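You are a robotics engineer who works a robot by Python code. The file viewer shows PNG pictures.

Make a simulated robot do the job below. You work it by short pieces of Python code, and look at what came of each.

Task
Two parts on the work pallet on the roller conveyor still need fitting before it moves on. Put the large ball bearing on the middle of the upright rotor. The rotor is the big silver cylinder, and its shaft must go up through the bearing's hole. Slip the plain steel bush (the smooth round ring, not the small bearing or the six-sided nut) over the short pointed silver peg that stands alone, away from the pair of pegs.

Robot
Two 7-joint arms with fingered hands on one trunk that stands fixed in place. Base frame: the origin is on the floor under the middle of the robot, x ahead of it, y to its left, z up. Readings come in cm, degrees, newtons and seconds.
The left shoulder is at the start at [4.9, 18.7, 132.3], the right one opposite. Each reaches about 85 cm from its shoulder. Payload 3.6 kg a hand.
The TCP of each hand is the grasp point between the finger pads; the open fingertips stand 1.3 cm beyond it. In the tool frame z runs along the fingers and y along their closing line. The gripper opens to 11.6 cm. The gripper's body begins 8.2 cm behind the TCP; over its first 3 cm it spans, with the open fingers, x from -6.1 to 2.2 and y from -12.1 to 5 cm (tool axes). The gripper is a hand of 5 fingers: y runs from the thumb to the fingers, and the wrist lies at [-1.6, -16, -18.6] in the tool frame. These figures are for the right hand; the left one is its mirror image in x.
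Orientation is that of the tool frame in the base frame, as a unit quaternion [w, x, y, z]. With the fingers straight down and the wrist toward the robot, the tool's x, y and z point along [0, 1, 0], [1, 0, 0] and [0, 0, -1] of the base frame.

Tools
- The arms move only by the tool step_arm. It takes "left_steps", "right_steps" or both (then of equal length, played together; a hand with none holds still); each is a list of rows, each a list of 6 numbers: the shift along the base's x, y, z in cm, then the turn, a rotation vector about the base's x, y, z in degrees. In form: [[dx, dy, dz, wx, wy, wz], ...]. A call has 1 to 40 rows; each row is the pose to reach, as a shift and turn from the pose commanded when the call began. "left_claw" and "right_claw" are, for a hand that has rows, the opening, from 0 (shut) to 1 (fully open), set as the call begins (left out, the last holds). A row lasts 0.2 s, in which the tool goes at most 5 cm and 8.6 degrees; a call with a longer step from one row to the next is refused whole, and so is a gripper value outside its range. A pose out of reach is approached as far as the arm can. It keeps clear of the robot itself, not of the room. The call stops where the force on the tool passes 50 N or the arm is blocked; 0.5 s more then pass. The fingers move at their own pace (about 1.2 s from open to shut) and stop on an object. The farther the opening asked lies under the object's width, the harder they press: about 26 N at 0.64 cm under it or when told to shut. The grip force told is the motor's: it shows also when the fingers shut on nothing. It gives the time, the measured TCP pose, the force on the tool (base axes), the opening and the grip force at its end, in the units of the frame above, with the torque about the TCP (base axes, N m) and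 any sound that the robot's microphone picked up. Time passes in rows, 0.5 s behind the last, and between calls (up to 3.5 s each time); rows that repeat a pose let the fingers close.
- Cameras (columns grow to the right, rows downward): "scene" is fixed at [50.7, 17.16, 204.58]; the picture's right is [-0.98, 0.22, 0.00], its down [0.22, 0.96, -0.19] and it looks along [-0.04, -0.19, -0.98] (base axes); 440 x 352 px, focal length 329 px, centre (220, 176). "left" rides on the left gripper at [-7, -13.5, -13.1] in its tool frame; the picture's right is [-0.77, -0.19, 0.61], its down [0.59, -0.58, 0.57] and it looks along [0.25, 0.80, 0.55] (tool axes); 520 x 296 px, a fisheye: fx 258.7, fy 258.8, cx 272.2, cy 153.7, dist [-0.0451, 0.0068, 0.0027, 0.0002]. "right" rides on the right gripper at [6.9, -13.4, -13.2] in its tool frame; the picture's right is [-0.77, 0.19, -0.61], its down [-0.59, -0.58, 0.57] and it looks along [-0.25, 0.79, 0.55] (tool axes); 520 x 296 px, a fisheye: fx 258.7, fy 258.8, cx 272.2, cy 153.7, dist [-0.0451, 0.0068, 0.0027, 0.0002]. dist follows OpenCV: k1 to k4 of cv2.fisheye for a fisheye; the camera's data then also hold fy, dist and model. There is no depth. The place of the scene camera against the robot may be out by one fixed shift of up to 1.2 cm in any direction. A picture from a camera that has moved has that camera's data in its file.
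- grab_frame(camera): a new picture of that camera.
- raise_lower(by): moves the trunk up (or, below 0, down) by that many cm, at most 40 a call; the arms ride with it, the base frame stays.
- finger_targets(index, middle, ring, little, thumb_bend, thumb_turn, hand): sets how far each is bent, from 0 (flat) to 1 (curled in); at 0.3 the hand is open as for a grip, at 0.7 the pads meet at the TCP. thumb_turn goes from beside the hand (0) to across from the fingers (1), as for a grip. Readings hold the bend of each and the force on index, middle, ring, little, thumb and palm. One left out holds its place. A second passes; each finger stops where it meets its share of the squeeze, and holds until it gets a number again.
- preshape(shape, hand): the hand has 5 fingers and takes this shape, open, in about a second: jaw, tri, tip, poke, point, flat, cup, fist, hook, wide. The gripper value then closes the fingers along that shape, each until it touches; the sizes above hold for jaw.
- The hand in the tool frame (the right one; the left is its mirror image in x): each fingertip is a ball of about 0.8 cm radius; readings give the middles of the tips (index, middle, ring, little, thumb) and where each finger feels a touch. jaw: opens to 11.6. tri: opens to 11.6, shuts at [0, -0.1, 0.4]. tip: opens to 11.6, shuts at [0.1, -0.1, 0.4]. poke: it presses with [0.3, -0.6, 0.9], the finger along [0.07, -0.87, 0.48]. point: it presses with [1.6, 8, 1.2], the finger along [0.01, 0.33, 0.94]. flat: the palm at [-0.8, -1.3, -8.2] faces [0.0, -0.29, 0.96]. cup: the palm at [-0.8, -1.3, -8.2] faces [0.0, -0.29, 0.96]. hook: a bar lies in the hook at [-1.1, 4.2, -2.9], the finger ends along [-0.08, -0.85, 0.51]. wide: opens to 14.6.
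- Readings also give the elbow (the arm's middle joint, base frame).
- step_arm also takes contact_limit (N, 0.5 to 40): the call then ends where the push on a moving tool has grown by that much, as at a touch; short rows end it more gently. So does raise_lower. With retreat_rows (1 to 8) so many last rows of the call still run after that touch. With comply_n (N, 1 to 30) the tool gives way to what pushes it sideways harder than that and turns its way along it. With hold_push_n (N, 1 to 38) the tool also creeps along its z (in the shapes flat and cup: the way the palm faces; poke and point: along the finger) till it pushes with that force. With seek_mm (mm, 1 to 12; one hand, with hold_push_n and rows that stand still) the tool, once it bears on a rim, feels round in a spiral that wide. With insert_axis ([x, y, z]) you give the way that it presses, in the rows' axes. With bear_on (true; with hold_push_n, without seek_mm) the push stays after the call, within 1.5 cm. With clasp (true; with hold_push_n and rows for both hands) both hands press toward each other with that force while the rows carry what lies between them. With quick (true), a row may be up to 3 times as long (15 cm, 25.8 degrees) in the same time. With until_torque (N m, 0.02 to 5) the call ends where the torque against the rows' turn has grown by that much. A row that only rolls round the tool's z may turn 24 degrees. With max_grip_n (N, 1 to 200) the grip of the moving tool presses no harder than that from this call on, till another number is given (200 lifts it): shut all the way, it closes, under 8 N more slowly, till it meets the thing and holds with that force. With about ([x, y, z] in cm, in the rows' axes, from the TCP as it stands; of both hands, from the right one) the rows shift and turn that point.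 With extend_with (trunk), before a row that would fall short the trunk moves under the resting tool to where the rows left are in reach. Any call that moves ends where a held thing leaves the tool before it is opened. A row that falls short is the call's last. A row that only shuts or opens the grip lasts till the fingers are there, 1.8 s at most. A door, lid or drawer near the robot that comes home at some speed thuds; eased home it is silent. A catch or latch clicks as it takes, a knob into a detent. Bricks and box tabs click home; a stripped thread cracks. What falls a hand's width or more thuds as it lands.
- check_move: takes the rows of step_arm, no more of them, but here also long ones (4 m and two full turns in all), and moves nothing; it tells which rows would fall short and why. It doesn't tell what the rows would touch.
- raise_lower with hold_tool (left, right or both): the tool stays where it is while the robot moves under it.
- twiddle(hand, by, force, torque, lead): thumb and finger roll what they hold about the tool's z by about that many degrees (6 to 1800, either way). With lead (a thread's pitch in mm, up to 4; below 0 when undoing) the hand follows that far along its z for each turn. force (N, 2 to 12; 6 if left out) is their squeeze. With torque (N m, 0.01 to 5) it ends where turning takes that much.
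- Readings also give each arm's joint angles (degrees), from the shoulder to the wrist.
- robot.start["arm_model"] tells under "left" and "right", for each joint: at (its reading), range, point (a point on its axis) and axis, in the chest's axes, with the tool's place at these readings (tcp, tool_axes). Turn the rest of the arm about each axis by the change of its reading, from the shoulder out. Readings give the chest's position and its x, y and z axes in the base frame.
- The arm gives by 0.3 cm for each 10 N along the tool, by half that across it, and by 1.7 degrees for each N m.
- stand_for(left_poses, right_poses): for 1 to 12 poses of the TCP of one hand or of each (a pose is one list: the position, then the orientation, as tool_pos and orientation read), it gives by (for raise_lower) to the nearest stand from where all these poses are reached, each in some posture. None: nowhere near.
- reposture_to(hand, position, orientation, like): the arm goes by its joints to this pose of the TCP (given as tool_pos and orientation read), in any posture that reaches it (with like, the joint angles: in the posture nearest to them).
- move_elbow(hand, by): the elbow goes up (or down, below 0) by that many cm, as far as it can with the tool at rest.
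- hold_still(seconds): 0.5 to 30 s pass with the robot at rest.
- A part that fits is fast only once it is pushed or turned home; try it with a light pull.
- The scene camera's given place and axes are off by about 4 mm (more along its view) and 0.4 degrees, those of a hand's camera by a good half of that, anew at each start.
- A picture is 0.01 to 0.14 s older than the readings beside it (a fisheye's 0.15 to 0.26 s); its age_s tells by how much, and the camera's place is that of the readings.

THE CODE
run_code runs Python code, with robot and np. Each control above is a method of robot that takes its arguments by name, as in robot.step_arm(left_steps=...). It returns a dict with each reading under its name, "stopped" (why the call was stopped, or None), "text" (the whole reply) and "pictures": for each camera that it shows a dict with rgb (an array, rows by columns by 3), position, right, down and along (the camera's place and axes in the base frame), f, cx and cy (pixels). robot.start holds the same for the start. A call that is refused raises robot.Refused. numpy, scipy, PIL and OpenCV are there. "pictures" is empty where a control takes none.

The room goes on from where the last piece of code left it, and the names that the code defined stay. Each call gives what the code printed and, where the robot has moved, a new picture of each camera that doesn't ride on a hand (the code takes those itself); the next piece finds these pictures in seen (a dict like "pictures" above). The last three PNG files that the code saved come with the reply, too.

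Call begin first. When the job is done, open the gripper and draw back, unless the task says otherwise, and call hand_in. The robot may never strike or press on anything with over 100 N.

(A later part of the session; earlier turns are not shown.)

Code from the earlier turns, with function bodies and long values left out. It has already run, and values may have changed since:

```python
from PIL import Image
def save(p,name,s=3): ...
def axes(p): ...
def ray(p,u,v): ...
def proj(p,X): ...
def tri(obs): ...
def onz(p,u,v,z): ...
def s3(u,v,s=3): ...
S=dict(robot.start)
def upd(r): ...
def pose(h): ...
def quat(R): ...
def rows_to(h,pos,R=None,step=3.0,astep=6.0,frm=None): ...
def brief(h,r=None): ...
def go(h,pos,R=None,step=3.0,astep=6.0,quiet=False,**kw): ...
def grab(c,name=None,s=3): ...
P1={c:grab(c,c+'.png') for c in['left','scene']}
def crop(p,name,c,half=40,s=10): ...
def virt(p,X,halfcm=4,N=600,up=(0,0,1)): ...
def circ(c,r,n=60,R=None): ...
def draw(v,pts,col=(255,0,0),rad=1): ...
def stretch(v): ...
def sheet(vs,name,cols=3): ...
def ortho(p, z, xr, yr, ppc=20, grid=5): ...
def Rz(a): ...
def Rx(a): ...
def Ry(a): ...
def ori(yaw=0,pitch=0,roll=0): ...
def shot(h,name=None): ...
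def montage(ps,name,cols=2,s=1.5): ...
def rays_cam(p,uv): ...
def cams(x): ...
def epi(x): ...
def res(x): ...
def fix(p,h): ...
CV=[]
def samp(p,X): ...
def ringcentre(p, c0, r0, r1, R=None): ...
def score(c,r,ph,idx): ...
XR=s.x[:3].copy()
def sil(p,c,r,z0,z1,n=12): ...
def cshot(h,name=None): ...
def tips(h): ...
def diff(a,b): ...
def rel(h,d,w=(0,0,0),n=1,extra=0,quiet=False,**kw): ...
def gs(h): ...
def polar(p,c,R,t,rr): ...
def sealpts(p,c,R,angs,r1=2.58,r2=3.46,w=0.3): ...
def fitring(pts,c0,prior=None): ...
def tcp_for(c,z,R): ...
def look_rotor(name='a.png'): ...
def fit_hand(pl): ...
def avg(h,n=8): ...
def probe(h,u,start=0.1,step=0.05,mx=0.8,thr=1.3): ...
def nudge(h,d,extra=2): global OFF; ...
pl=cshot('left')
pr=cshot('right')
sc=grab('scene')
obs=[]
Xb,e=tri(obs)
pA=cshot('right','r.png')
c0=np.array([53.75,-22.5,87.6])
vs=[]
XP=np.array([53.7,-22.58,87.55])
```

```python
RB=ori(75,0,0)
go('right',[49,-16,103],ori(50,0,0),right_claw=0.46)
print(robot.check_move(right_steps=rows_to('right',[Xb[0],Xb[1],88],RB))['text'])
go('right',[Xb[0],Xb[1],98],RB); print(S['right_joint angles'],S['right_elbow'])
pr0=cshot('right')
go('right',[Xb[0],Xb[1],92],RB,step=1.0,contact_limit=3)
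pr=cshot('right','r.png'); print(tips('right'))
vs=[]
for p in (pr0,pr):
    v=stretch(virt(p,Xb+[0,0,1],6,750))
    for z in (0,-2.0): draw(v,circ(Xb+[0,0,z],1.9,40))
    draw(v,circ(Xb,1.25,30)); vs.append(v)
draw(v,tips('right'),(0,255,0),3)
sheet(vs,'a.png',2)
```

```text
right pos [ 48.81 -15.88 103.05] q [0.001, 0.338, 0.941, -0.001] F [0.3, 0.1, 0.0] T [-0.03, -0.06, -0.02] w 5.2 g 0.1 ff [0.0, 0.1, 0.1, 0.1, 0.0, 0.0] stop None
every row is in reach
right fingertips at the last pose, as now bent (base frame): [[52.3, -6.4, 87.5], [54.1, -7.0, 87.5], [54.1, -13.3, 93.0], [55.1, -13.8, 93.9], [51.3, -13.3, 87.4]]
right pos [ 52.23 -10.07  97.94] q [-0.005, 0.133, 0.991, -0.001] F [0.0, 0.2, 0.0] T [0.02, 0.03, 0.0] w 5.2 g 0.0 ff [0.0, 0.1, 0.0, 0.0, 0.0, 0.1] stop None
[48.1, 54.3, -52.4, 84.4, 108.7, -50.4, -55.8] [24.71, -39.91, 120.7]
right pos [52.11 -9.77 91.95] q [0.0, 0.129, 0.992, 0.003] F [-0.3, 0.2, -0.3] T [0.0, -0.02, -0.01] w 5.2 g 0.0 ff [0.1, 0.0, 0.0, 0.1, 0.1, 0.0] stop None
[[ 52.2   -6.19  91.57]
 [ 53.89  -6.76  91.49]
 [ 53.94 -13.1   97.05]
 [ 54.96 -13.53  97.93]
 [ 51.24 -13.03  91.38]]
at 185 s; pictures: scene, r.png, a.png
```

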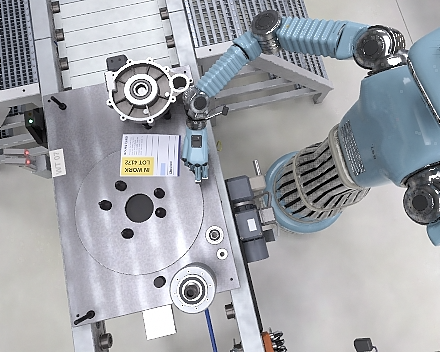

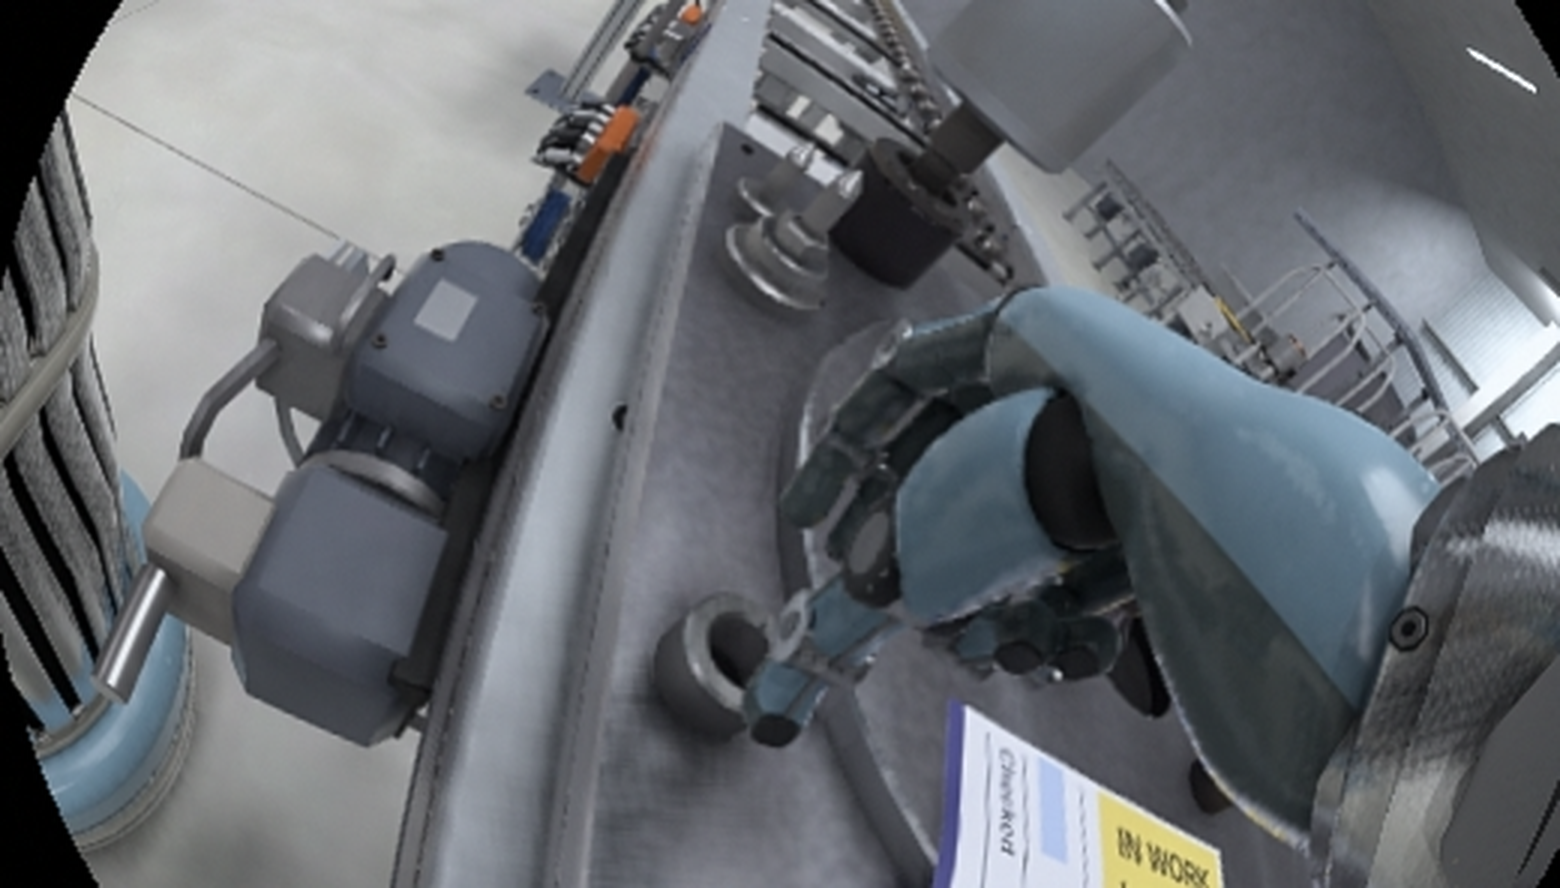

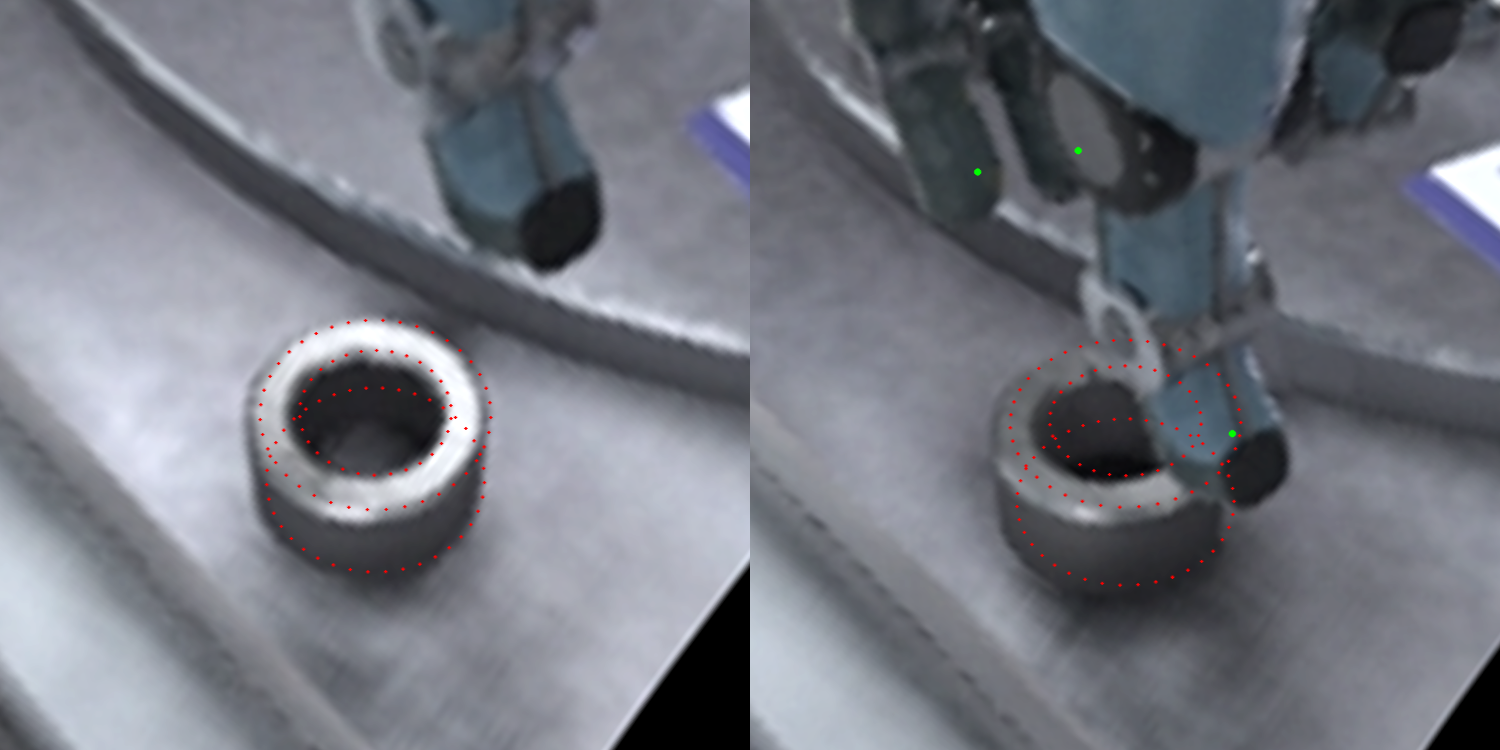

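```python
go('right',[Xb[0]-0.05,Xb[1],88.9],RB,step=0.3,contact_limit=2.5)
if S['stopped'] is None: rel('right',[0,0,-1.3],n=13,contact_limit=2.5)
pr=cshot('right'); print(tips('right')); gs('right')
v=stretch(virt(pr,Xb+[0,0,0],6,750)); draw(v,tips('right'),(0,255,0),3)
for z in (0,-2.0): draw(v,circ(Xb+[0,0,z],1.9,40))
sheet([v],'a.png',1)
```

```text
right pos [52.04 -9.98 88.99] q [0.0, 0.129, 0.992, 0.002] F [0.5, 1.1, -0.4] T [-0.01, -0.01, 0.02] w 5.2 g 0.1 ff [0.0, 0.1, 0.1, 0.1, 0.0, 0.0] stop None
right pos [52.09 -9.94 87.85] q [0.0, 0.129, 0.992, 0.002] F [-0.2, -0.2, 2.3] T [-0.01, 0.01, 0.03] w 5.46 g 0.1 ff [0.3, 0.3, 0.0, 0.0, 0.7, 0.1] stop stopped in row 13 (right hand): the force on the tool changed by as much as was asked; the commanded pose now lies on the row's line, as far along as the tool got
[[ 52.15  -6.35  87.5 ]
 [ 53.84  -6.92  87.42]
 [ 53.89 -13.27  92.96]
 [ 54.9  -13.7   93.84]
 [ 51.26 -13.42  87.33]]
   191.5 meanF [-0.33, -0.61, 1.05] w 5.41 [0.3, 0.2, 0.1, 0.0, 0.8, 0.0] [[0.86, 3.47, 0.36], [-0.92, 3.35, 0.44], [-2.59, -2.74, -5.14], [-3.68, -2.89, -6.02], [-0.09, -3.59, 0.49]] [[1.28, 3.45, 1.24], None, None, None, [0.16, -1.93, -0.93]]
at 191 s; pictures: scene, a.png
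```

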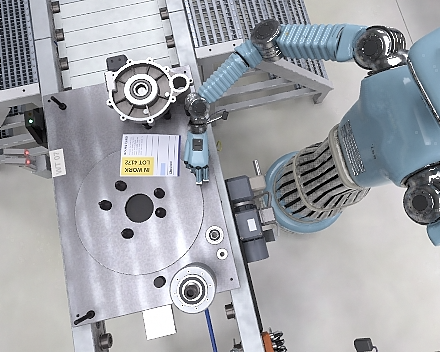

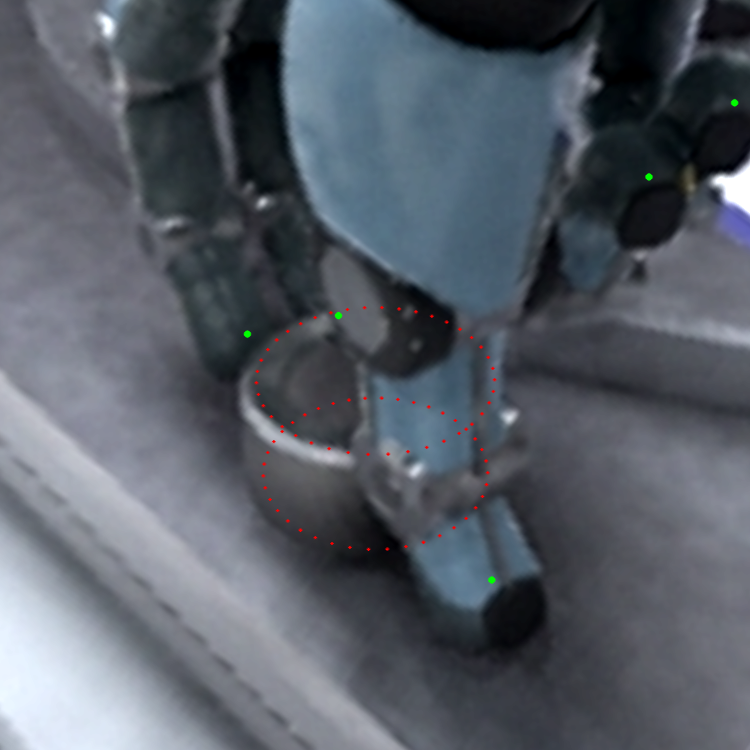

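```python
rel('right',[0,0,0.2],n=1,extra=1)
rel('right',[0,0,0],n=1,extra=6,right_claw=0.0,max_grip_n=12); gs('right')
for i in range(2):
    upd(robot.hold_still(seconds=1)); gs('right')
pr=cshot('right'); brief('right')
v=stretch(virt(pr,Xb+[0,0,0],6,750)); draw(v,tips('right'),(0,255,0),3)
for z in (0,-2.0): draw(v,circ(Xb+[0,0,z],1.9,40))
sheet([v],'a.png',1)
```

```text
right pos [52.09 -9.93 87.91] q [0.0, 0.129, 0.992, 0.002] F [-0.2, -0.2, 0.0] T [0.0, 0.02, -0.05] w 5.34 g 0.1 ff [0.0, 0.0, 0.0, 0.0, 0.0, 0.0] stop None
right pos [52.13 -9.95 87.94] q [0.0, 0.129, 0.992, 0.003] F [0.0, -0.2, -0.1] T [0.04, -0.02, 0.06] w 3.85 g 8.6 ff [3.6, 4.2, 0.0, 0.0, 8.1, 0.0] stop None
   193.9 meanF [0.03, -0.01, 0.49] w 3.85 [3.6, 4.2, 0.0, 0.0, 8.1, 0.0] [[0.98, 2.46, 0.41], [-0.87, 2.51, 0.4], [-2.59, -2.78, -6.18], [-3.79, -2.79, -7.01], [0.03, -2.86, 0.47]] [[0.73, 1.93, 0.43], [-0.77, 2.02, 0.44], None, None, [0.1, -1.85, -0.65]]
   194.9 meanF [-0.53, -0.15, 0.0] w 3.85 [3.6, 4.1, 0.0, 0.0, 8.0, 0.0] [[0.98, 2.46, 0.41], [-0.87, 2.51, 0.4], [-2.61, -2.63, -6.54], [-3.83, -2.74, -7.22], [0.03, -2.86, 0.47]] [[0.75, 1.94, 0.36], [-0.79, 2.0, 0.34], None, None, [0.16, -1.86, -0.66]]
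   195.9 meanF [-0.56, 0.21, -0.03] w 3.85 [3.6, 4.2, 0.1, 0.0, 8.2, 0.0] [[0.98, 2.46, 0.41], [-0.87, 2.51, 0.4], [-2.61, -2.63, -6.54], [-3.83, -2.74, -7.22], [0.03, -2.86, 0.47]] [[0.77, 1.93, 0.39], [-0.8, 1.98, 0.43], None, None, [0.04, -1.9, -0.72]]
right pos [52.14 -9.95 87.94] q [0.0, 0.129, 0.992, 0.003] F [0.1, -0.2, 0.7] T [0.04, 0.0, -0.01] w 3.85 g 8.7 ff [3.6, 4.2, 0.0, 0.0, 8.1, 0.0] stop None
at 196 s; pictures: scene, a.png
```

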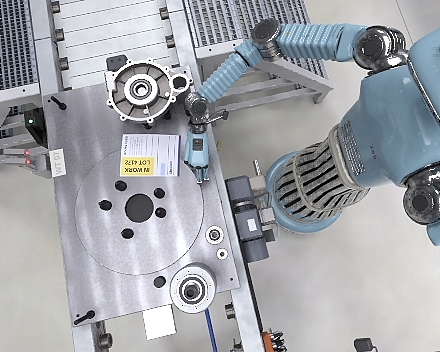

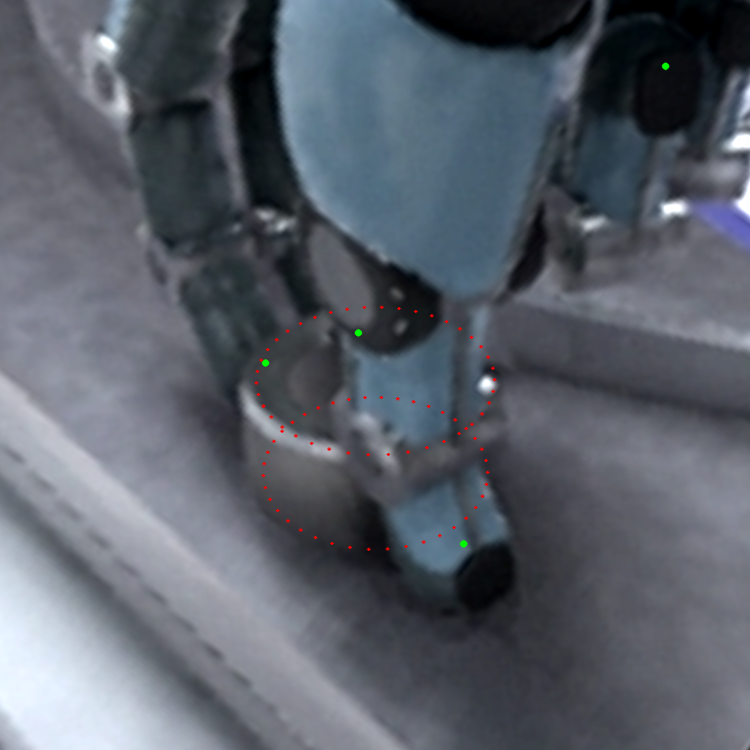

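```python
rel('right',[0,0,1.0],n=4,extra=3); gs('right'); pa=cshot('right')
rel('right',[0,0,6.0],n=8,extra=3); gs('right'); pb=cshot('right')
bT=np.array([0.0,0.08,-0.68])
vs=[]
for p in (pa,pb):
    tp,Rp=p['tcp']; c=tp+Rp.apply(bT)
    v=stretch(virt(p,c,5,750))
    for z in (0,-2.0): draw(v,circ(c+[0,0,z],1.93,40))
    vs.append(v)
sheet(vs,'a.png',2)
```

```text
right pos [51.95 -9.89 88.97] q [0.0, 0.129, 0.992, 0.002] F [0.1, -1.4, -1.1] T [0.02, 0.02, 0.0] w 3.76 g 11.8 ff [5.4, 6.2, 0.0, 0.0, 11.2, 0.1] stop None
   198.0 meanF [-0.03, 0.06, -1.41] w 3.76 [5.4, 6.2, 0.0, 0.0, 11.2, 0.1] [[0.9, 2.56, 0.5], [-0.93, 2.48, 0.44], [-2.64, -2.5, -6.39], [-3.83, -2.74, -7.22], [-0.07, -2.71, 0.44]] [[0.72, 2.02, 0.44], [-0.81, 2.0, 0.36], None, None, [0.11, -1.74, -0.78]]
right pos [52.04 -9.95 95.01] q [0.0, 0.129, 0.992, 0.002] F [-0.2, -0.3, -1.8] T [0.04, -0.03, 0.02] w 3.76 g 12.0 ff [5.6, 6.2, 0.1, 0.1, 11.4, 0.1] stop None
   200.8 meanF [-0.11, -0.18, -1.26] w 3.76 [5.6, 6.2, 0.1, 0.1, 11.4, 0.1] [[0.9, 2.56, 0.5], [-0.93, 2.48, 0.44], [-2.64, -2.5, -6.39], [-3.83, -2.74, -7.22], [-0.07, -2.71, 0.44]] [[0.74, 1.98, 0.47], [-0.81, 1.97, 0.4], None, None, [0.1, -1.81, -0.84]]
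at 201 s; pictures: scene, a.png
```

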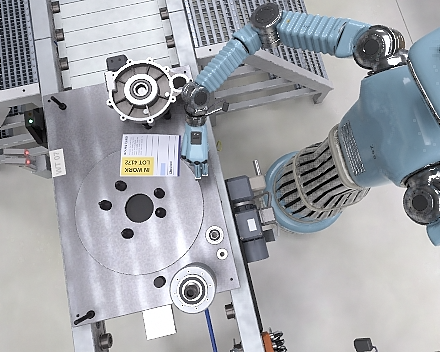

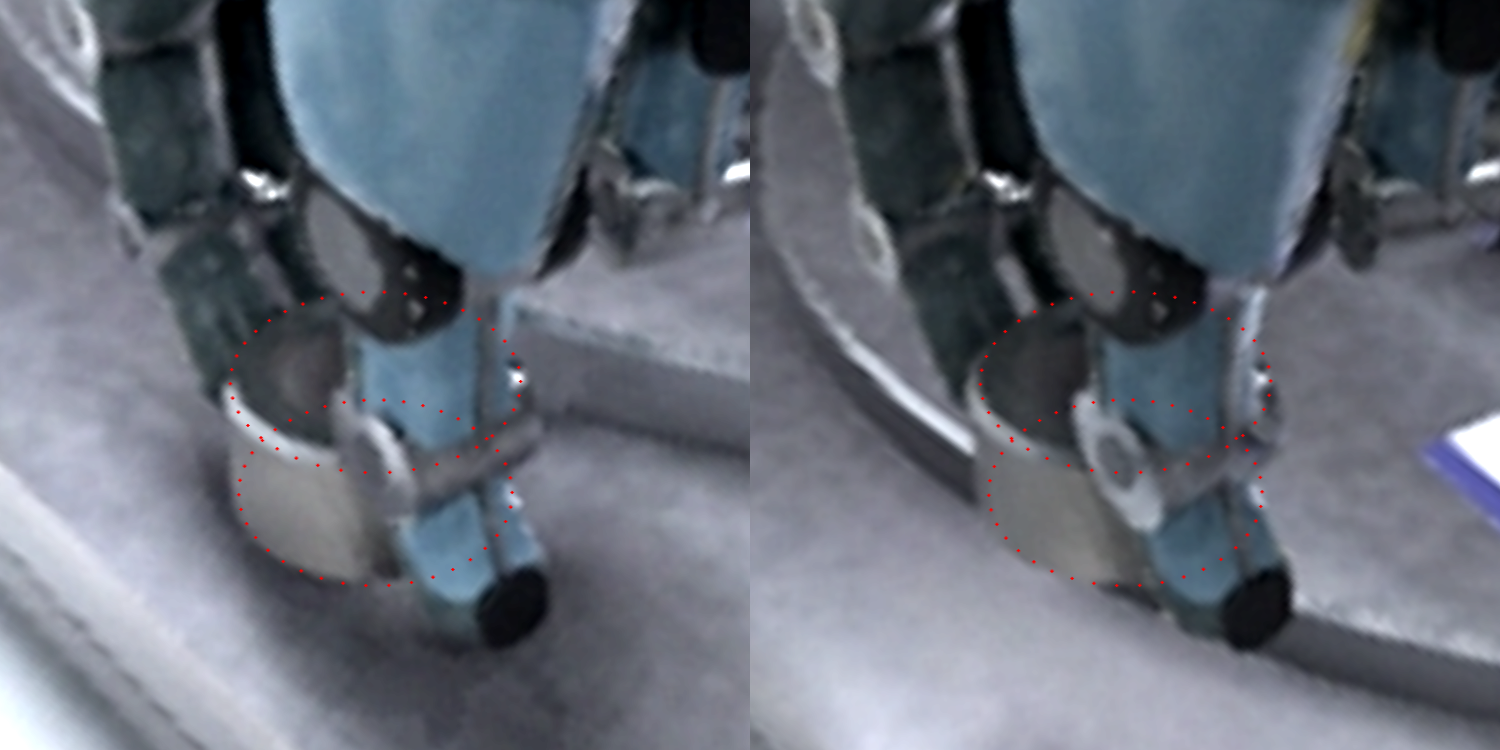

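```python
RP=ori(20,0,0)
go('right',[52.5,-14,97],ori(45,0,0),step=1.5,astep=5)
o=RP.apply(bT)
go('right',[XP[0]-o[0],XP[1]-o[1],95],RP,step=1.5,astep=5); gs('right'); print(S['right_joint angles'])
for pos,R in (([46,16,125],ori(-20,0,0)),([52,2,110],ori(-30,0,0)),([59,-4,101],ori(-30,0,0))):
    t=robot.check_move(left_steps=rows_to('left',pos,R))['text']
    if not t.startswith('every'): print(t); break
    go('left',pos,R)
go('right',[XP[0]-o[0],XP[1]-o[1],92.3],RP,step=0.6,contact_limit=2.5)
def look_peg(name='a.png'):
    pl=cshot('left'); pr=cshot('right'); tp,Rp=pose('right'); c=tp+Rp.apply(bT); vs=[];v0=[]
    for p in(pl,pr):
        v=stretch(virt(p,(c+XP)/2,5,750)); v0.append(dict(rgb=v['rgb'].copy()))
        for z in (0,-2.0): draw(v,circ(c+[0,0,z],1.93,40))
        for z in (0,-.92): draw(v,circ(XP+[0,0,z],1.95,40),(0,255,0))
        draw(v,circ(XP,.75,20),(0,255,0)); draw(v,[XP+[0,0,2.25]],(0,255,0),2)
        vs.append(v)
    sheet(vs+v0,name,2); brief('right'); gs('right'); return pl,pr
pl,pr=look_peg()
```

```text
right pos [ 52.54 -14.02  97.16] q [0.0, 0.381, 0.925, 0.0] F [-0.3, 0.7, -1.3] T [-0.03, 0.0, 0.01] w 3.76 g 11.7 ff [5.5, 6.2, 0.1, 0.1, 11.3, 0.1] stop None
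right pos [ 53.72 -22.55  94.88] q [0.001, 0.576, 0.817, -0.003] F [0.3, -0.7, -1.2] T [-0.03, 0.01, -0.01] w 3.76 g 11.9 ff [5.5, 6.2, 0.0, 0.0, 11.3, 0.0] stop None
   204.8 meanF [0.33, 0.17, -1.53] w 3.76 [5.5, 6.2, 0.0, 0.0, 11.3, 0.0] [[0.9, 2.56, 0.5], [-0.93, 2.48, 0.44], [-2.64, -2.5, -6.39], [-3.83, -2.74, -7.22], [-0.07, -2.71, 0.44]] [[0.75, 2.01, 0.53], [-0.77, 1.99, 0.46], None, None, [0.1, -1.79, -0.77]]
[27.5, 64.8, -43.2, 106.0, 39.1, -37.8, 34.5]
left pos [ 46.04  16.16 124.86] q [-0.001, 0.818, 0.576, 0.001] F [0.1, 0.2, 0.3] T [0.03, 0.03, 0.02] w 10.17 g 0.0 ff [0.1, 0.1, 0.0, 0.0, 0.1, 0.0] stop None
left hand would fall short: row 6, 7, 8 (row 6: joint 1, 2 at its end (1 is at the shoulder); short by 2.2 cm and 1.0 degrees; another posture of the arm reaches the last pose; with extend_with the robot looks for a place from which the rows are in reach)
left fingertips at the last pose, as now bent (base frame): [[56.7, -1.7, 109.6], [57.6, -0.1, 109.7], [58.6, 1.3, 110.1], [59.6, 2.6, 111.7], [46.9, 5.1, 109.8]]
right pos [ 53.63 -22.63  92.11] q [0.0, 0.576, 0.818, 0.001] F [0.6, 0.4, -1.5] T [0.02, -0.02, -0.01] w 3.76 g 12.3 ff [5.5, 6.2, 0.1, 0.0, 11.2, 0.1] stop None
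right pos [ 53.57 -22.6   92.26] q [0.002, 0.576, 0.818, 0.001] F [0.0, -0.6, -1.1] T [0.0, 0.01, -0.03] w 3.76 g 11.9 ff [5.6, 6.2, 0.0, 0.0, 11.2, 0.1] stop None
   209.5 meanF [0.09, 0.16, -1.46] w 3.76 [5.6, 6.2, 0.0, 0.0, 11.2, 0.1] [[0.9, 2.56, 0.5], [-0.93, 2.48, 0.44], [-2.64, -2.5, -6.39], [-3.83, -2.74, -7.22], [-0.07, -2.71, 0.44]] [[0.71, 2.0, 0.36], [-0.81, 2.01, 0.41], None, None, [0.05, -1.81, -0.74]]
at 210 s; pictures: scene, a.png
```

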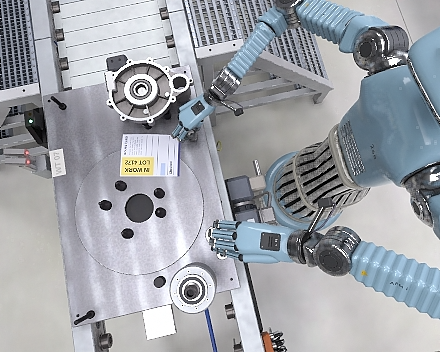

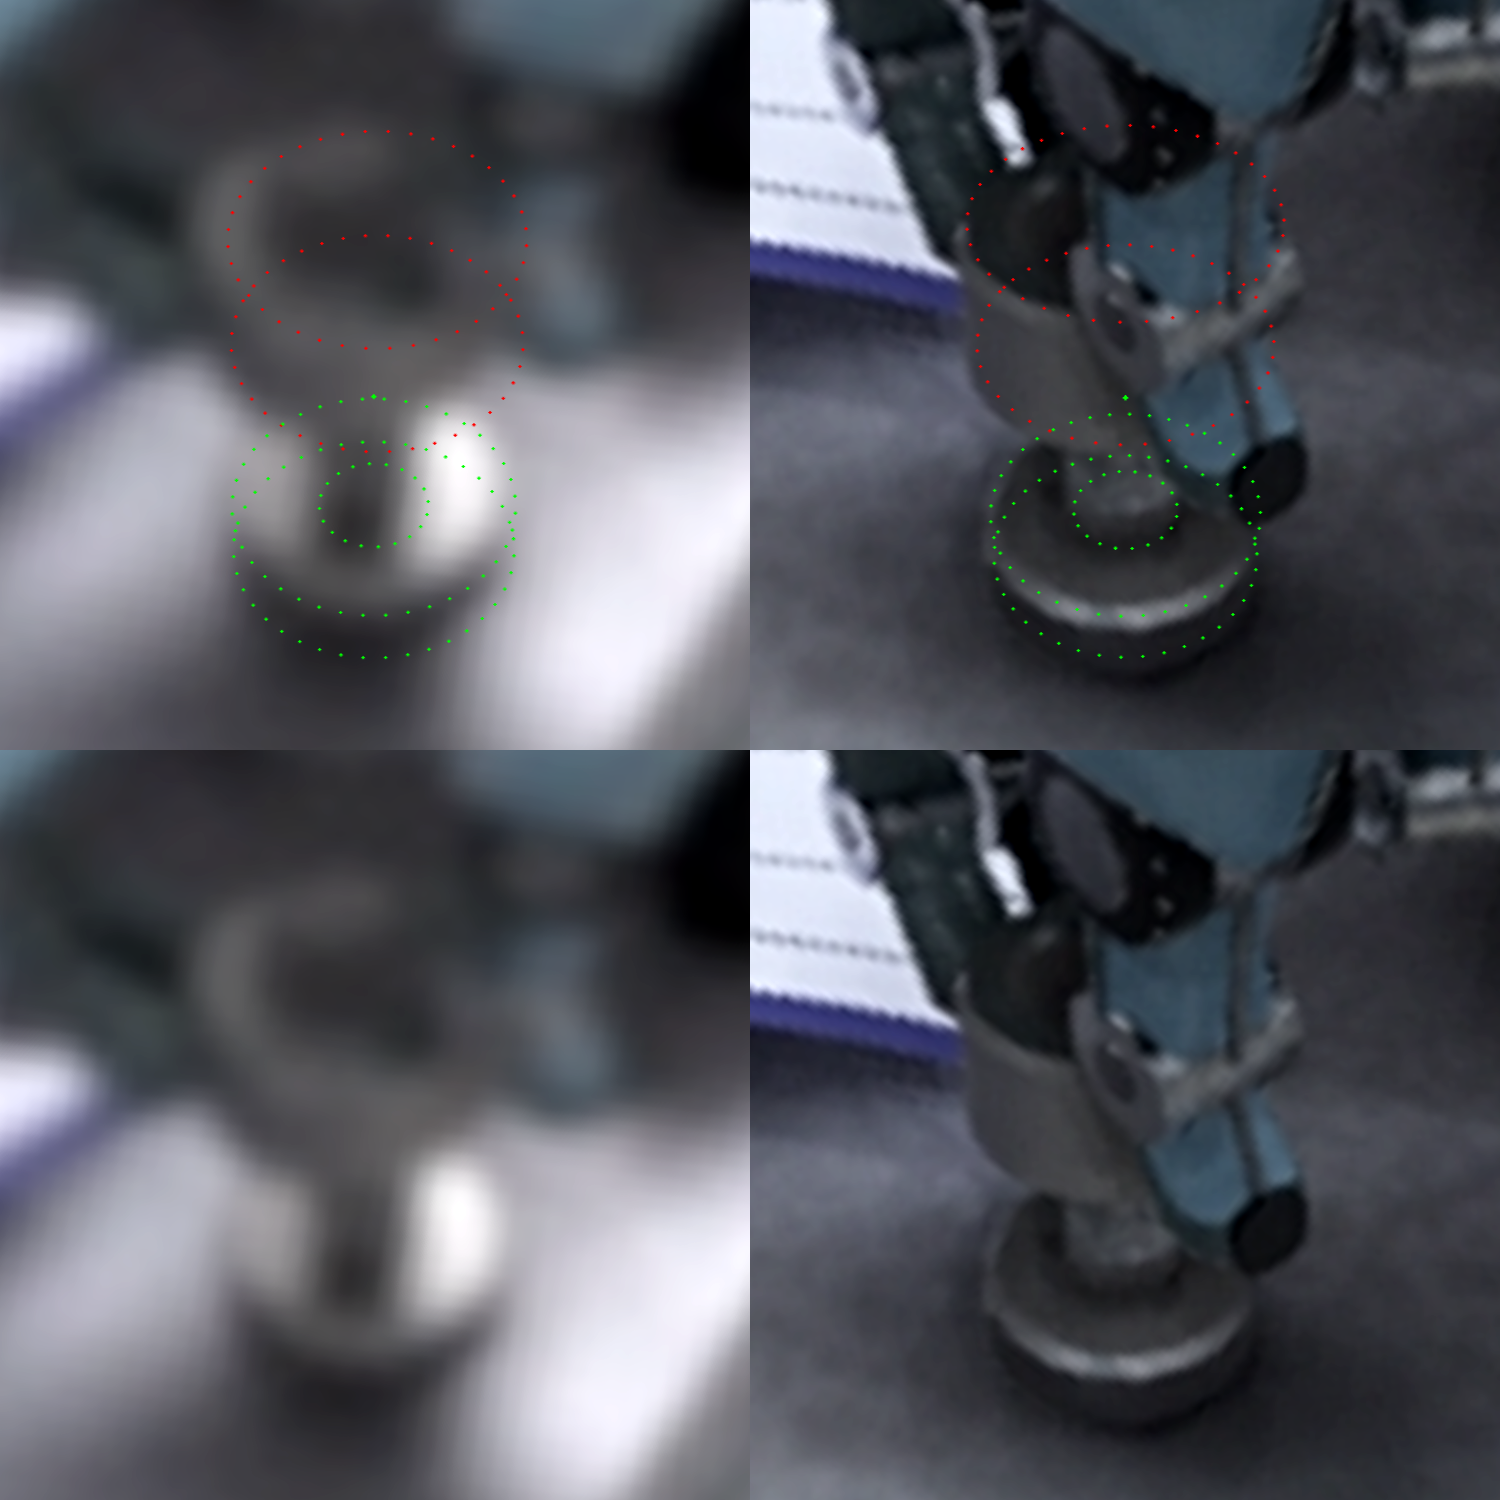

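```python
rel('right',[-0.15,-0.05,0],n=1,extra=1)
rel('right',[0,0,-3.8],n=38,contact_limit=2.5)
pl,pr=look_peg(); a=avg('right',4)
```

```text
right pos [ 53.5  -22.61  92.15] q [0.002, 0.576, 0.818, 0.001] F [0.9, 0.4, -1.5] T [-0.02, -0.01, -0.02] w 3.84 g 12.5 ff [4.8, 5.1, 0.0, 0.0, 10.5, 0.1] stop None
right pos [ 53.47 -22.58  89.6 ] q [0.0, 0.576, 0.818, 0.001] F [0.3, 0.8, -1.2] T [0.0, -0.02, 0.02] w 3.87 g 11.4 ff [5.5, 5.1, 0.1, 0.0, 10.4, 0.0] stop stopped in row 30 (right hand): the force on the tool changed by as much as was asked; the commanded pose now lies on the row's line, as far along as the tool got
right pos [ 53.43 -22.57  89.59] q [0.002, 0.576, 0.818, 0.001] F [0.7, 0.9, -0.3] T [0.02, 0.0, -0.01] w 3.77 g 12.0 ff [5.2, 6.3, 0.0, 0.0, 10.8, 0.0] stop None
   217.6 meanF [0.04, -0.26, -0.26] w 3.77 [5.2, 6.3, 0.0, 0.0, 10.8, 0.0] [[1.0, 2.32, 0.48], [-0.85, 2.43, 0.47], [-2.64, -2.5, -6.39], [-3.83, -2.74, -7.22], [-0.09, -2.8, 0.46]] [[0.8, 1.92, 0.42], [-0.75, 2.05, 0.41], None, None, [0.03, -1.91, -0.78]]
F [0.54 0.02 0.2 ] T [0.017, -0.032, 0.0] pos [ 53.42 -22.57  89.59] [0. 0. 0.]
at 220 s; pictures: scene, a.png
```

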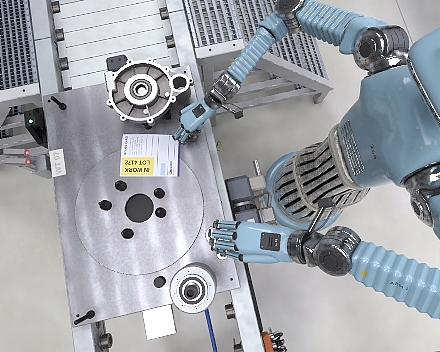

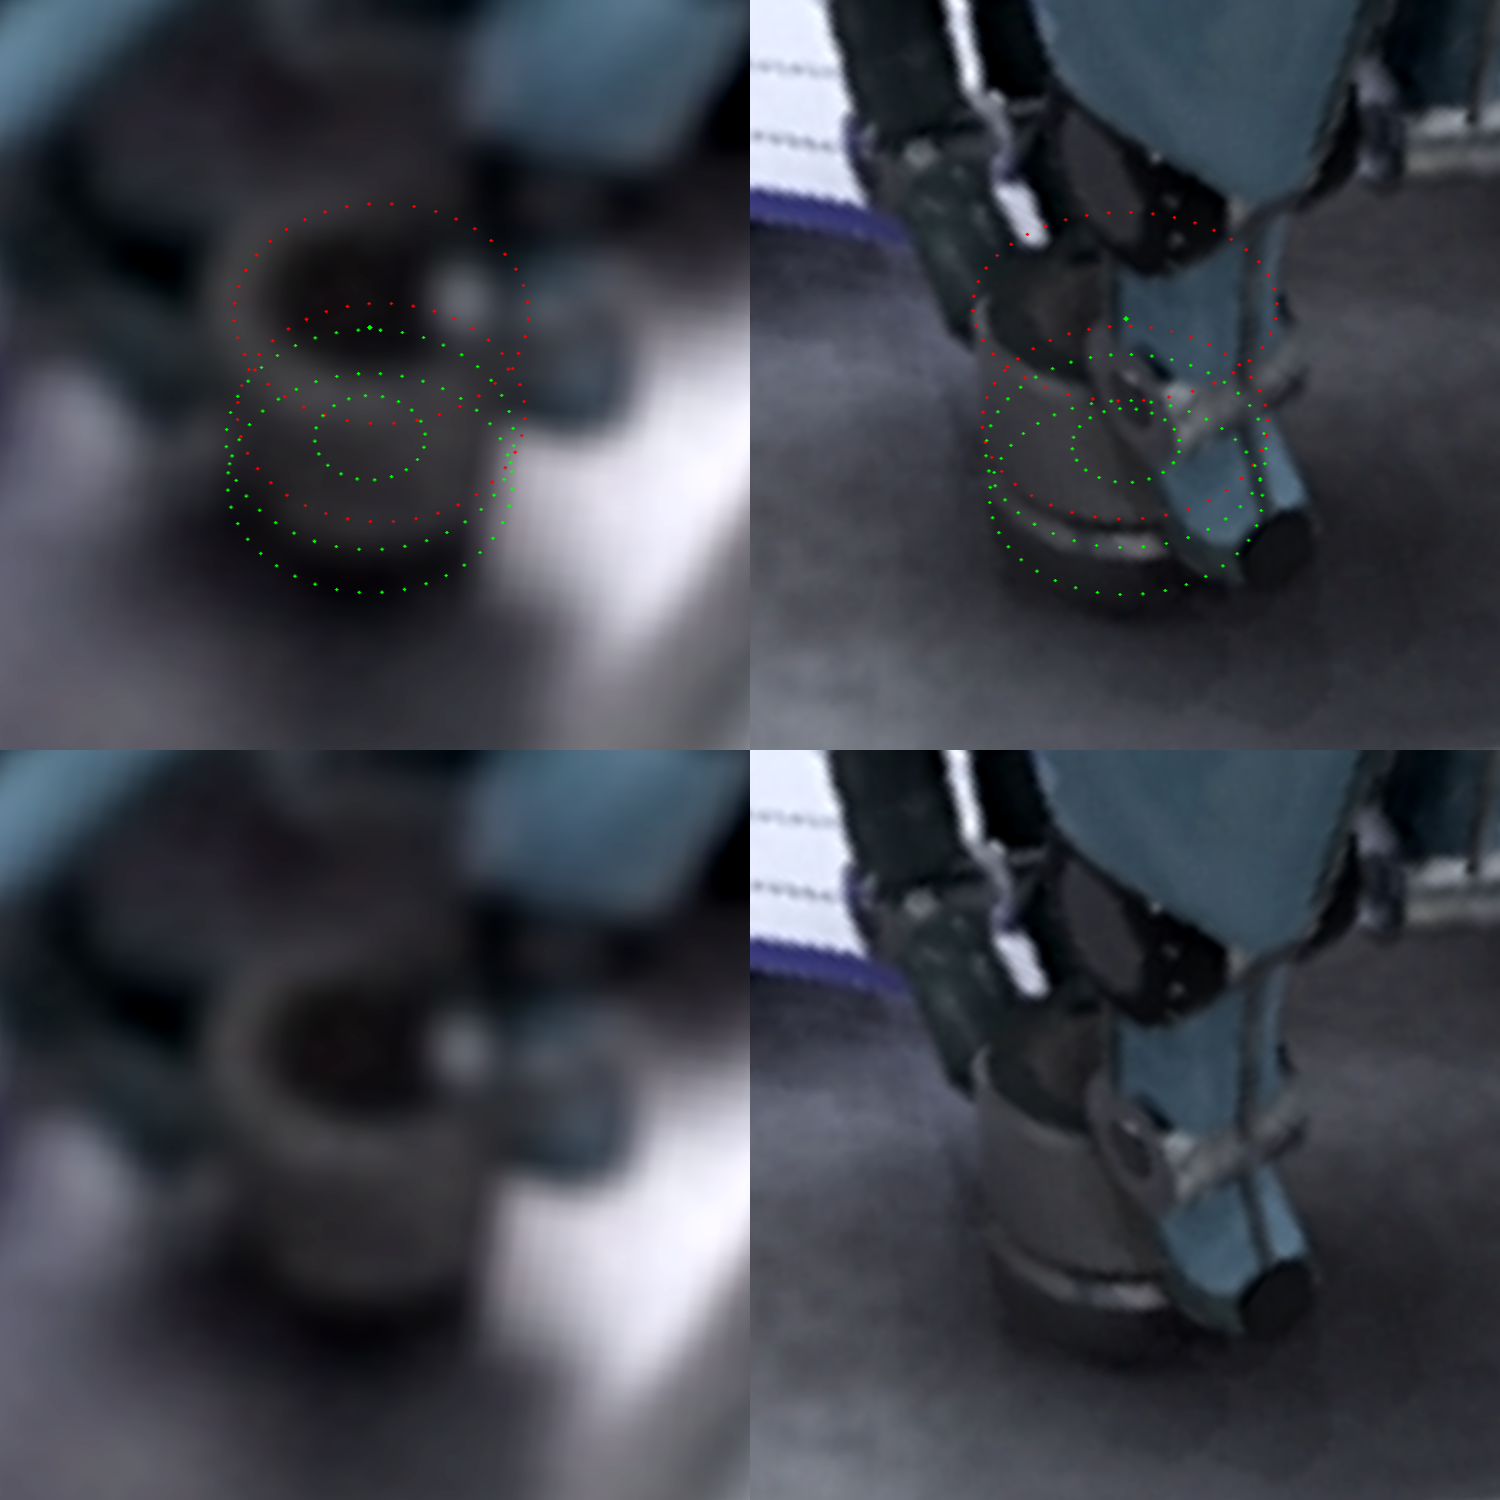

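```python
OFF=np.zeros(3)
print(nudge('right',[0,0,0.3]))
res_={}
for k,u in (('+x',[1,0,0]),('-x',[-1,0,0])): res_[k]=probe('right',u,start=0.1,step=0.08,mx=0.75,thr=1.0)
dx=(res_['+x'][0]-res_['-x'][0])/2; nudge('right',[dx,0,0])
for k,u in (('+y',[0,1,0]),('-y',[0,-1,0])): res_[k]=probe('right',u,start=0.1,step=0.08,mx=0.75,thr=1.0)
dy=(res_['+y'][0]-res_['-y'][0])/2; nudge('right',[0,dy,0]); print(dx,dy); brief('right'); gs('right')
for i in range(14):
    F=nudge('right',[0,0,-0.1]); print(F,S['right_tool_pos'],S['right_ft_torque'],S['right_finger forces'])
    if F[2]>0.3: break
pl,pr=look_peg()
```

```text
[-0.09  0.03 -1.07]
[1. 0. 0.] [(0.1, 0.0, 0.5), (0.18, -0.2, -0.3), (0.26, -0.3, -0.2), (0.34, -0.2, 0.4), (0.42, 0.5, 0.2), (0.5, 2.2, -0.2)]
[-1.  0.  0.] [(0.1, -0.3, 0.3), (0.18, 0.1, -0.1), (0.26, -0.1, 0.1), (0.34, -0.2, 0.3), (0.42, 0.5, 0.1), (0.5, 1.8, -0.0)]
[0. 1. 0.] [(0.1, 0.4, 0.3), (0.18, -0.0, -0.6), (0.26, -0.1, 0.6), (0.34, 0.3, 0.0), (0.42, -0.1, 0.3), (0.5, -0.1, -0.2), (0.58, 1.0, -0.2), (0.66, 3.1, 0.4)]
[ 0. -1.  0.] [(0.1, 0.2, 0.2), (0.18, -0.1, -0.0), (0.26, -0.0, 0.2), (0.34, 0.5, -0.2), (0.42, 0.9, -0.0), (0.5, 3.4, -0.2)]
0.0 0.07999999999999996
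right pos [ 53.33 -22.58  89.71] q [0.001, 0.573, 0.82, 0.0] F [-0.2, 0.0, -1.5] T [0.02, 0.0, 0.0] w 3.8 g 11.9 ff [5.7, 5.5, 0.0, 0.0, 10.3, 0.1] stop None
   248.1 meanF [0.11, 0.04, -1.36] w 3.8 [5.7, 5.5, 0.0, 0.0, 10.3, 0.1] [[1.06, 2.4, 0.45], [-0.85, 2.43, 0.47], [-2.64, -2.5, -6.39], [-3.83, -2.74, -7.22], [0.04, -2.83, 0.52]] [[0.75, 1.87, 0.4], [-0.81, 2.02, 0.33], None, None, [0.3, -1.72, -0.69]]
[ 0.09  0.46 -1.58] [53.31, -22.57, 89.78] [0.0, -0.02, -0.01] [5.7, 5.5, 0.1, 0.1, 10.2, 0.0]
[-0.16  0.33 -1.11] [53.44, -22.59, 89.6] [0.01, 0.03, 0.01] [5.7, 5.4, 0.1, 0.0, 10.3, 0.0]
[0.36 0.12 1.16] [53.41, -22.58, 89.55] [0.0, -0.06, -0.03] [5.9, 6.0, 0.0, 0.0, 10.6, 0.0]
right pos [ 53.41 -22.57  89.55] q [0.001, 0.573, 0.82, 0.001] F [0.8, -0.5, 1.9] T [0.02, -0.05, -0.03] w 3.8 g 12.5 ff [5.8, 5.8, 0.0, 0.0, 10.8, 0.0] stop None
   251.2 meanF [0.78, -0.69, 1.61] w 3.8 [5.8, 5.8, 0.0, 0.0, 10.8, 0.0] [[1.06, 2.4, 0.45], [-0.85, 2.43, 0.47], [-2.64, -2.5, -6.39], [-3.83, -2.74, -7.22], [0.04, -2.83, 0.52]] [[0.75, 1.94, 0.41], [-0.85, 2.01, 0.44], None, None, [0.18, -1.79, -0.68]]
at 251 s; pictures: scene, a.png
```

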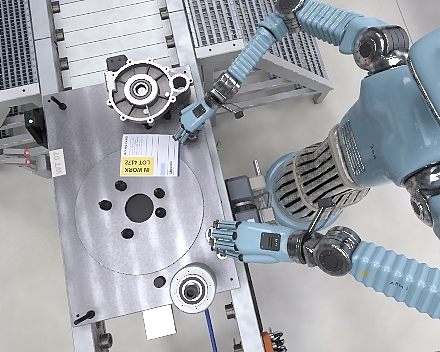

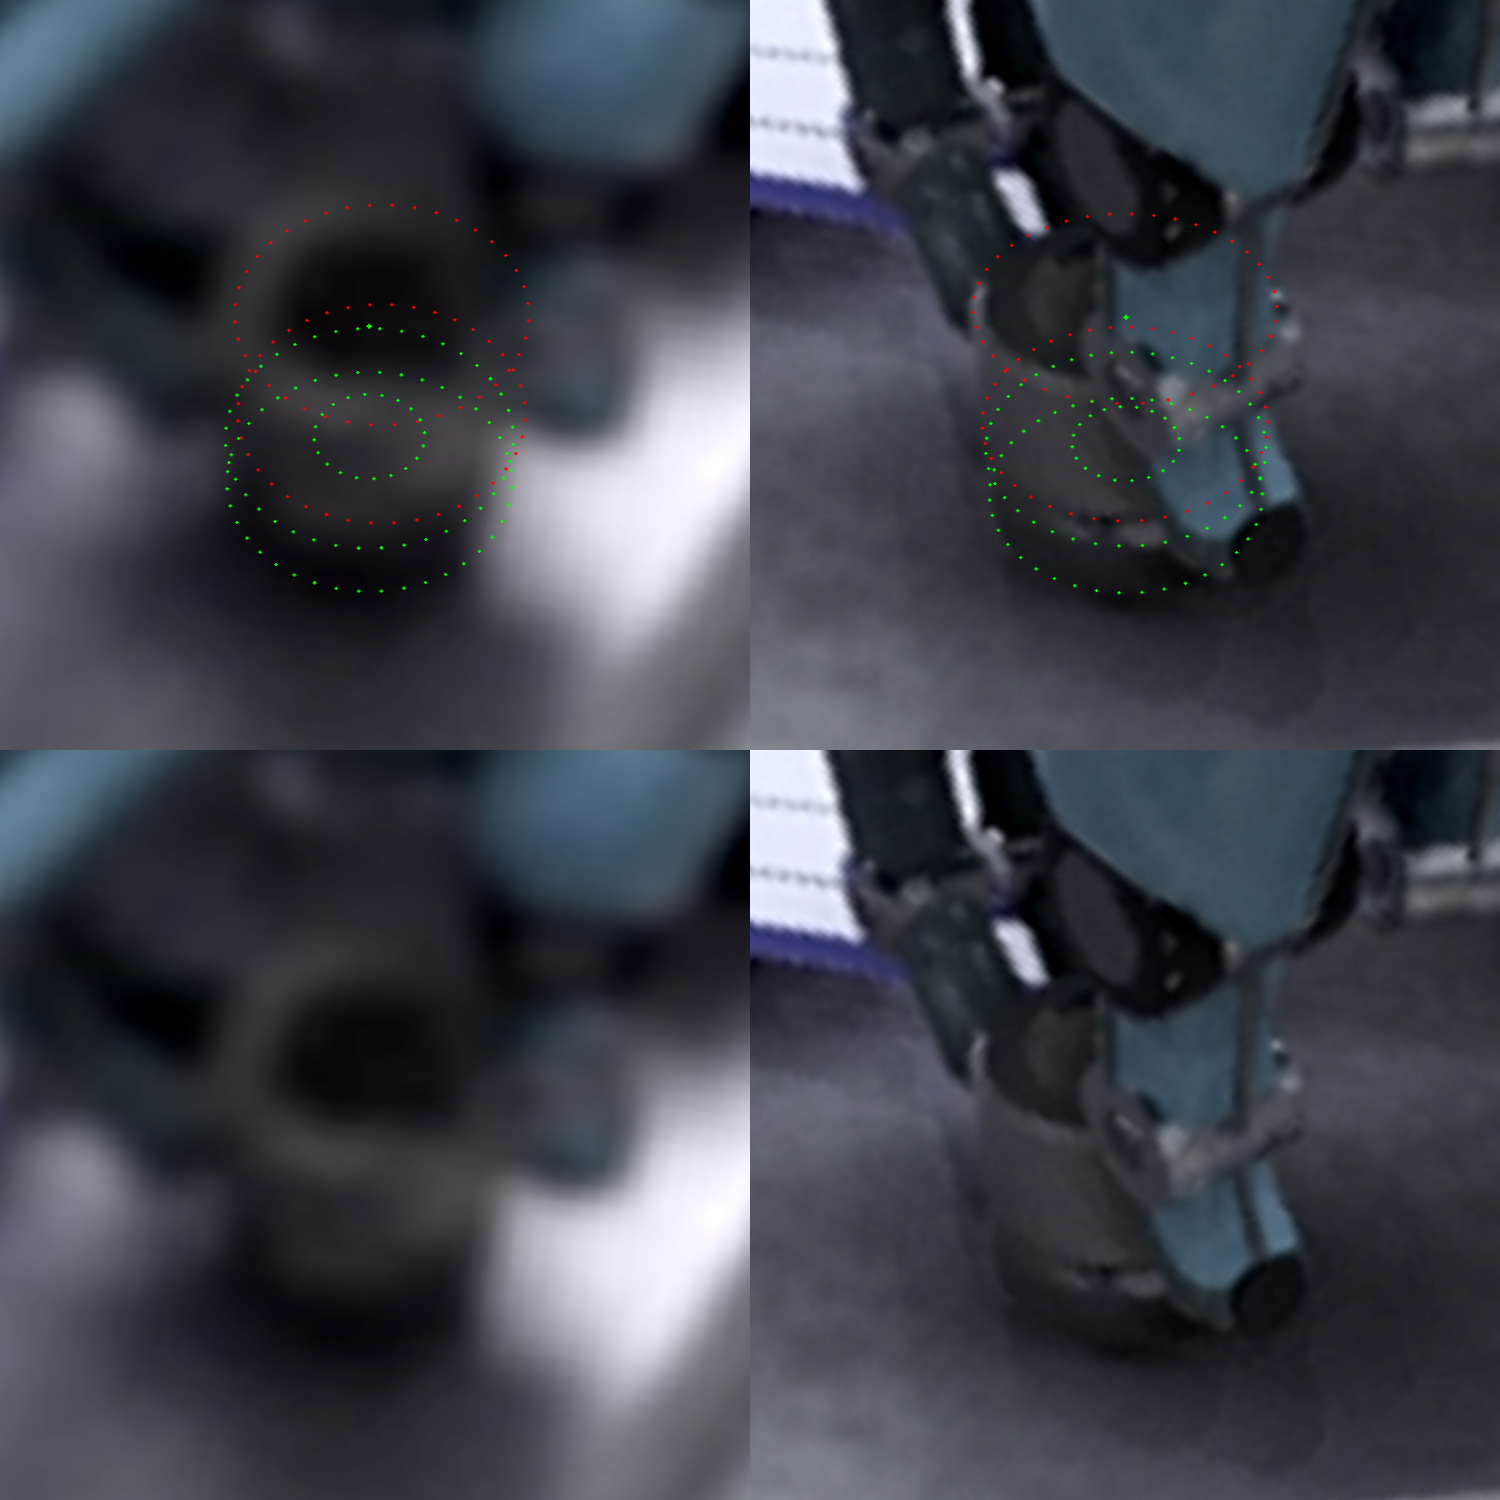

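```python
rel('right',[0,0,0],n=1,extra=6,right_claw=0.5); gs('right')
p1=cshot('right')
rel('right',[0,0,5],n=12,contact_limit=3); p2=cshot('right')
go('right',[50,-24,100],ori(20,0,0),step=1.5); p3=cshot('right')
go('right',[44,-24,99],ori(5,0,0),step=1.5); p4=cshot('right','r.png')
vs=[stretch(virt(p,XP+[0,0,1],4.5,600)) for p in (p1,p2,p3,p4)]
sheet(vs,'a.png',2)
```

```text
right pos [ 53.27 -22.71  89.58] q [0.0, 0.573, 0.82, 0.0] F [0.1, -0.5, -0.2] T [-0.01, 0.02, 0.0] w 5.71 g 0.1 ff [0.1, 0.0, 0.0, 0.0, 0.0, 0.1] stop None
   253.4 meanF [-0.07, -0.1, 0.32] w 5.71 [0.1, 0.0, 0.0, 0.0, 0.0, 0.1] [[1.03, 3.77, 0.52], [-0.87, 3.69, 0.53], [-2.47, -2.72, -5.14], [-3.74, -2.88, -5.97], [-0.03, -3.7, 0.56]] [[0.75, 1.94, 0.41], [-0.85, 2.01, 0.44], None, None, [0.18, -1.79, -0.68]]
right pos [ 53.37 -22.69  94.64] q [0.001, 0.573, 0.82, 0.0] F [-0.4, -0.4, -0.5] T [-0.01, 0.0, -0.02] w 5.71 g 0.1 ff [0.0, 0.0, 0.0, 0.0, 0.1, 0.1] stop None
right pos [ 50.01 -23.98  99.93] q [-0.003, 0.573, 0.819, 0.001] F [-0.3, -0.3, -0.6] T [-0.02, 0.0, 0.02] w 5.71 g 0.0 ff [0.0, 0.0, 0.1, 0.0, 0.0, 0.0] stop None
right pos [ 43.87 -23.94  98.89] q [0.0, 0.677, 0.736, 0.0] F [0.0, -0.1, -0.7] T [0.0, -0.01, 0.0] w 5.71 g 0.0 ff [0.0, 0.1, 0.0, 0.0, 0.1, 0.0] stop None
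at 261 s; pictures: scene, r.png, a.png
```

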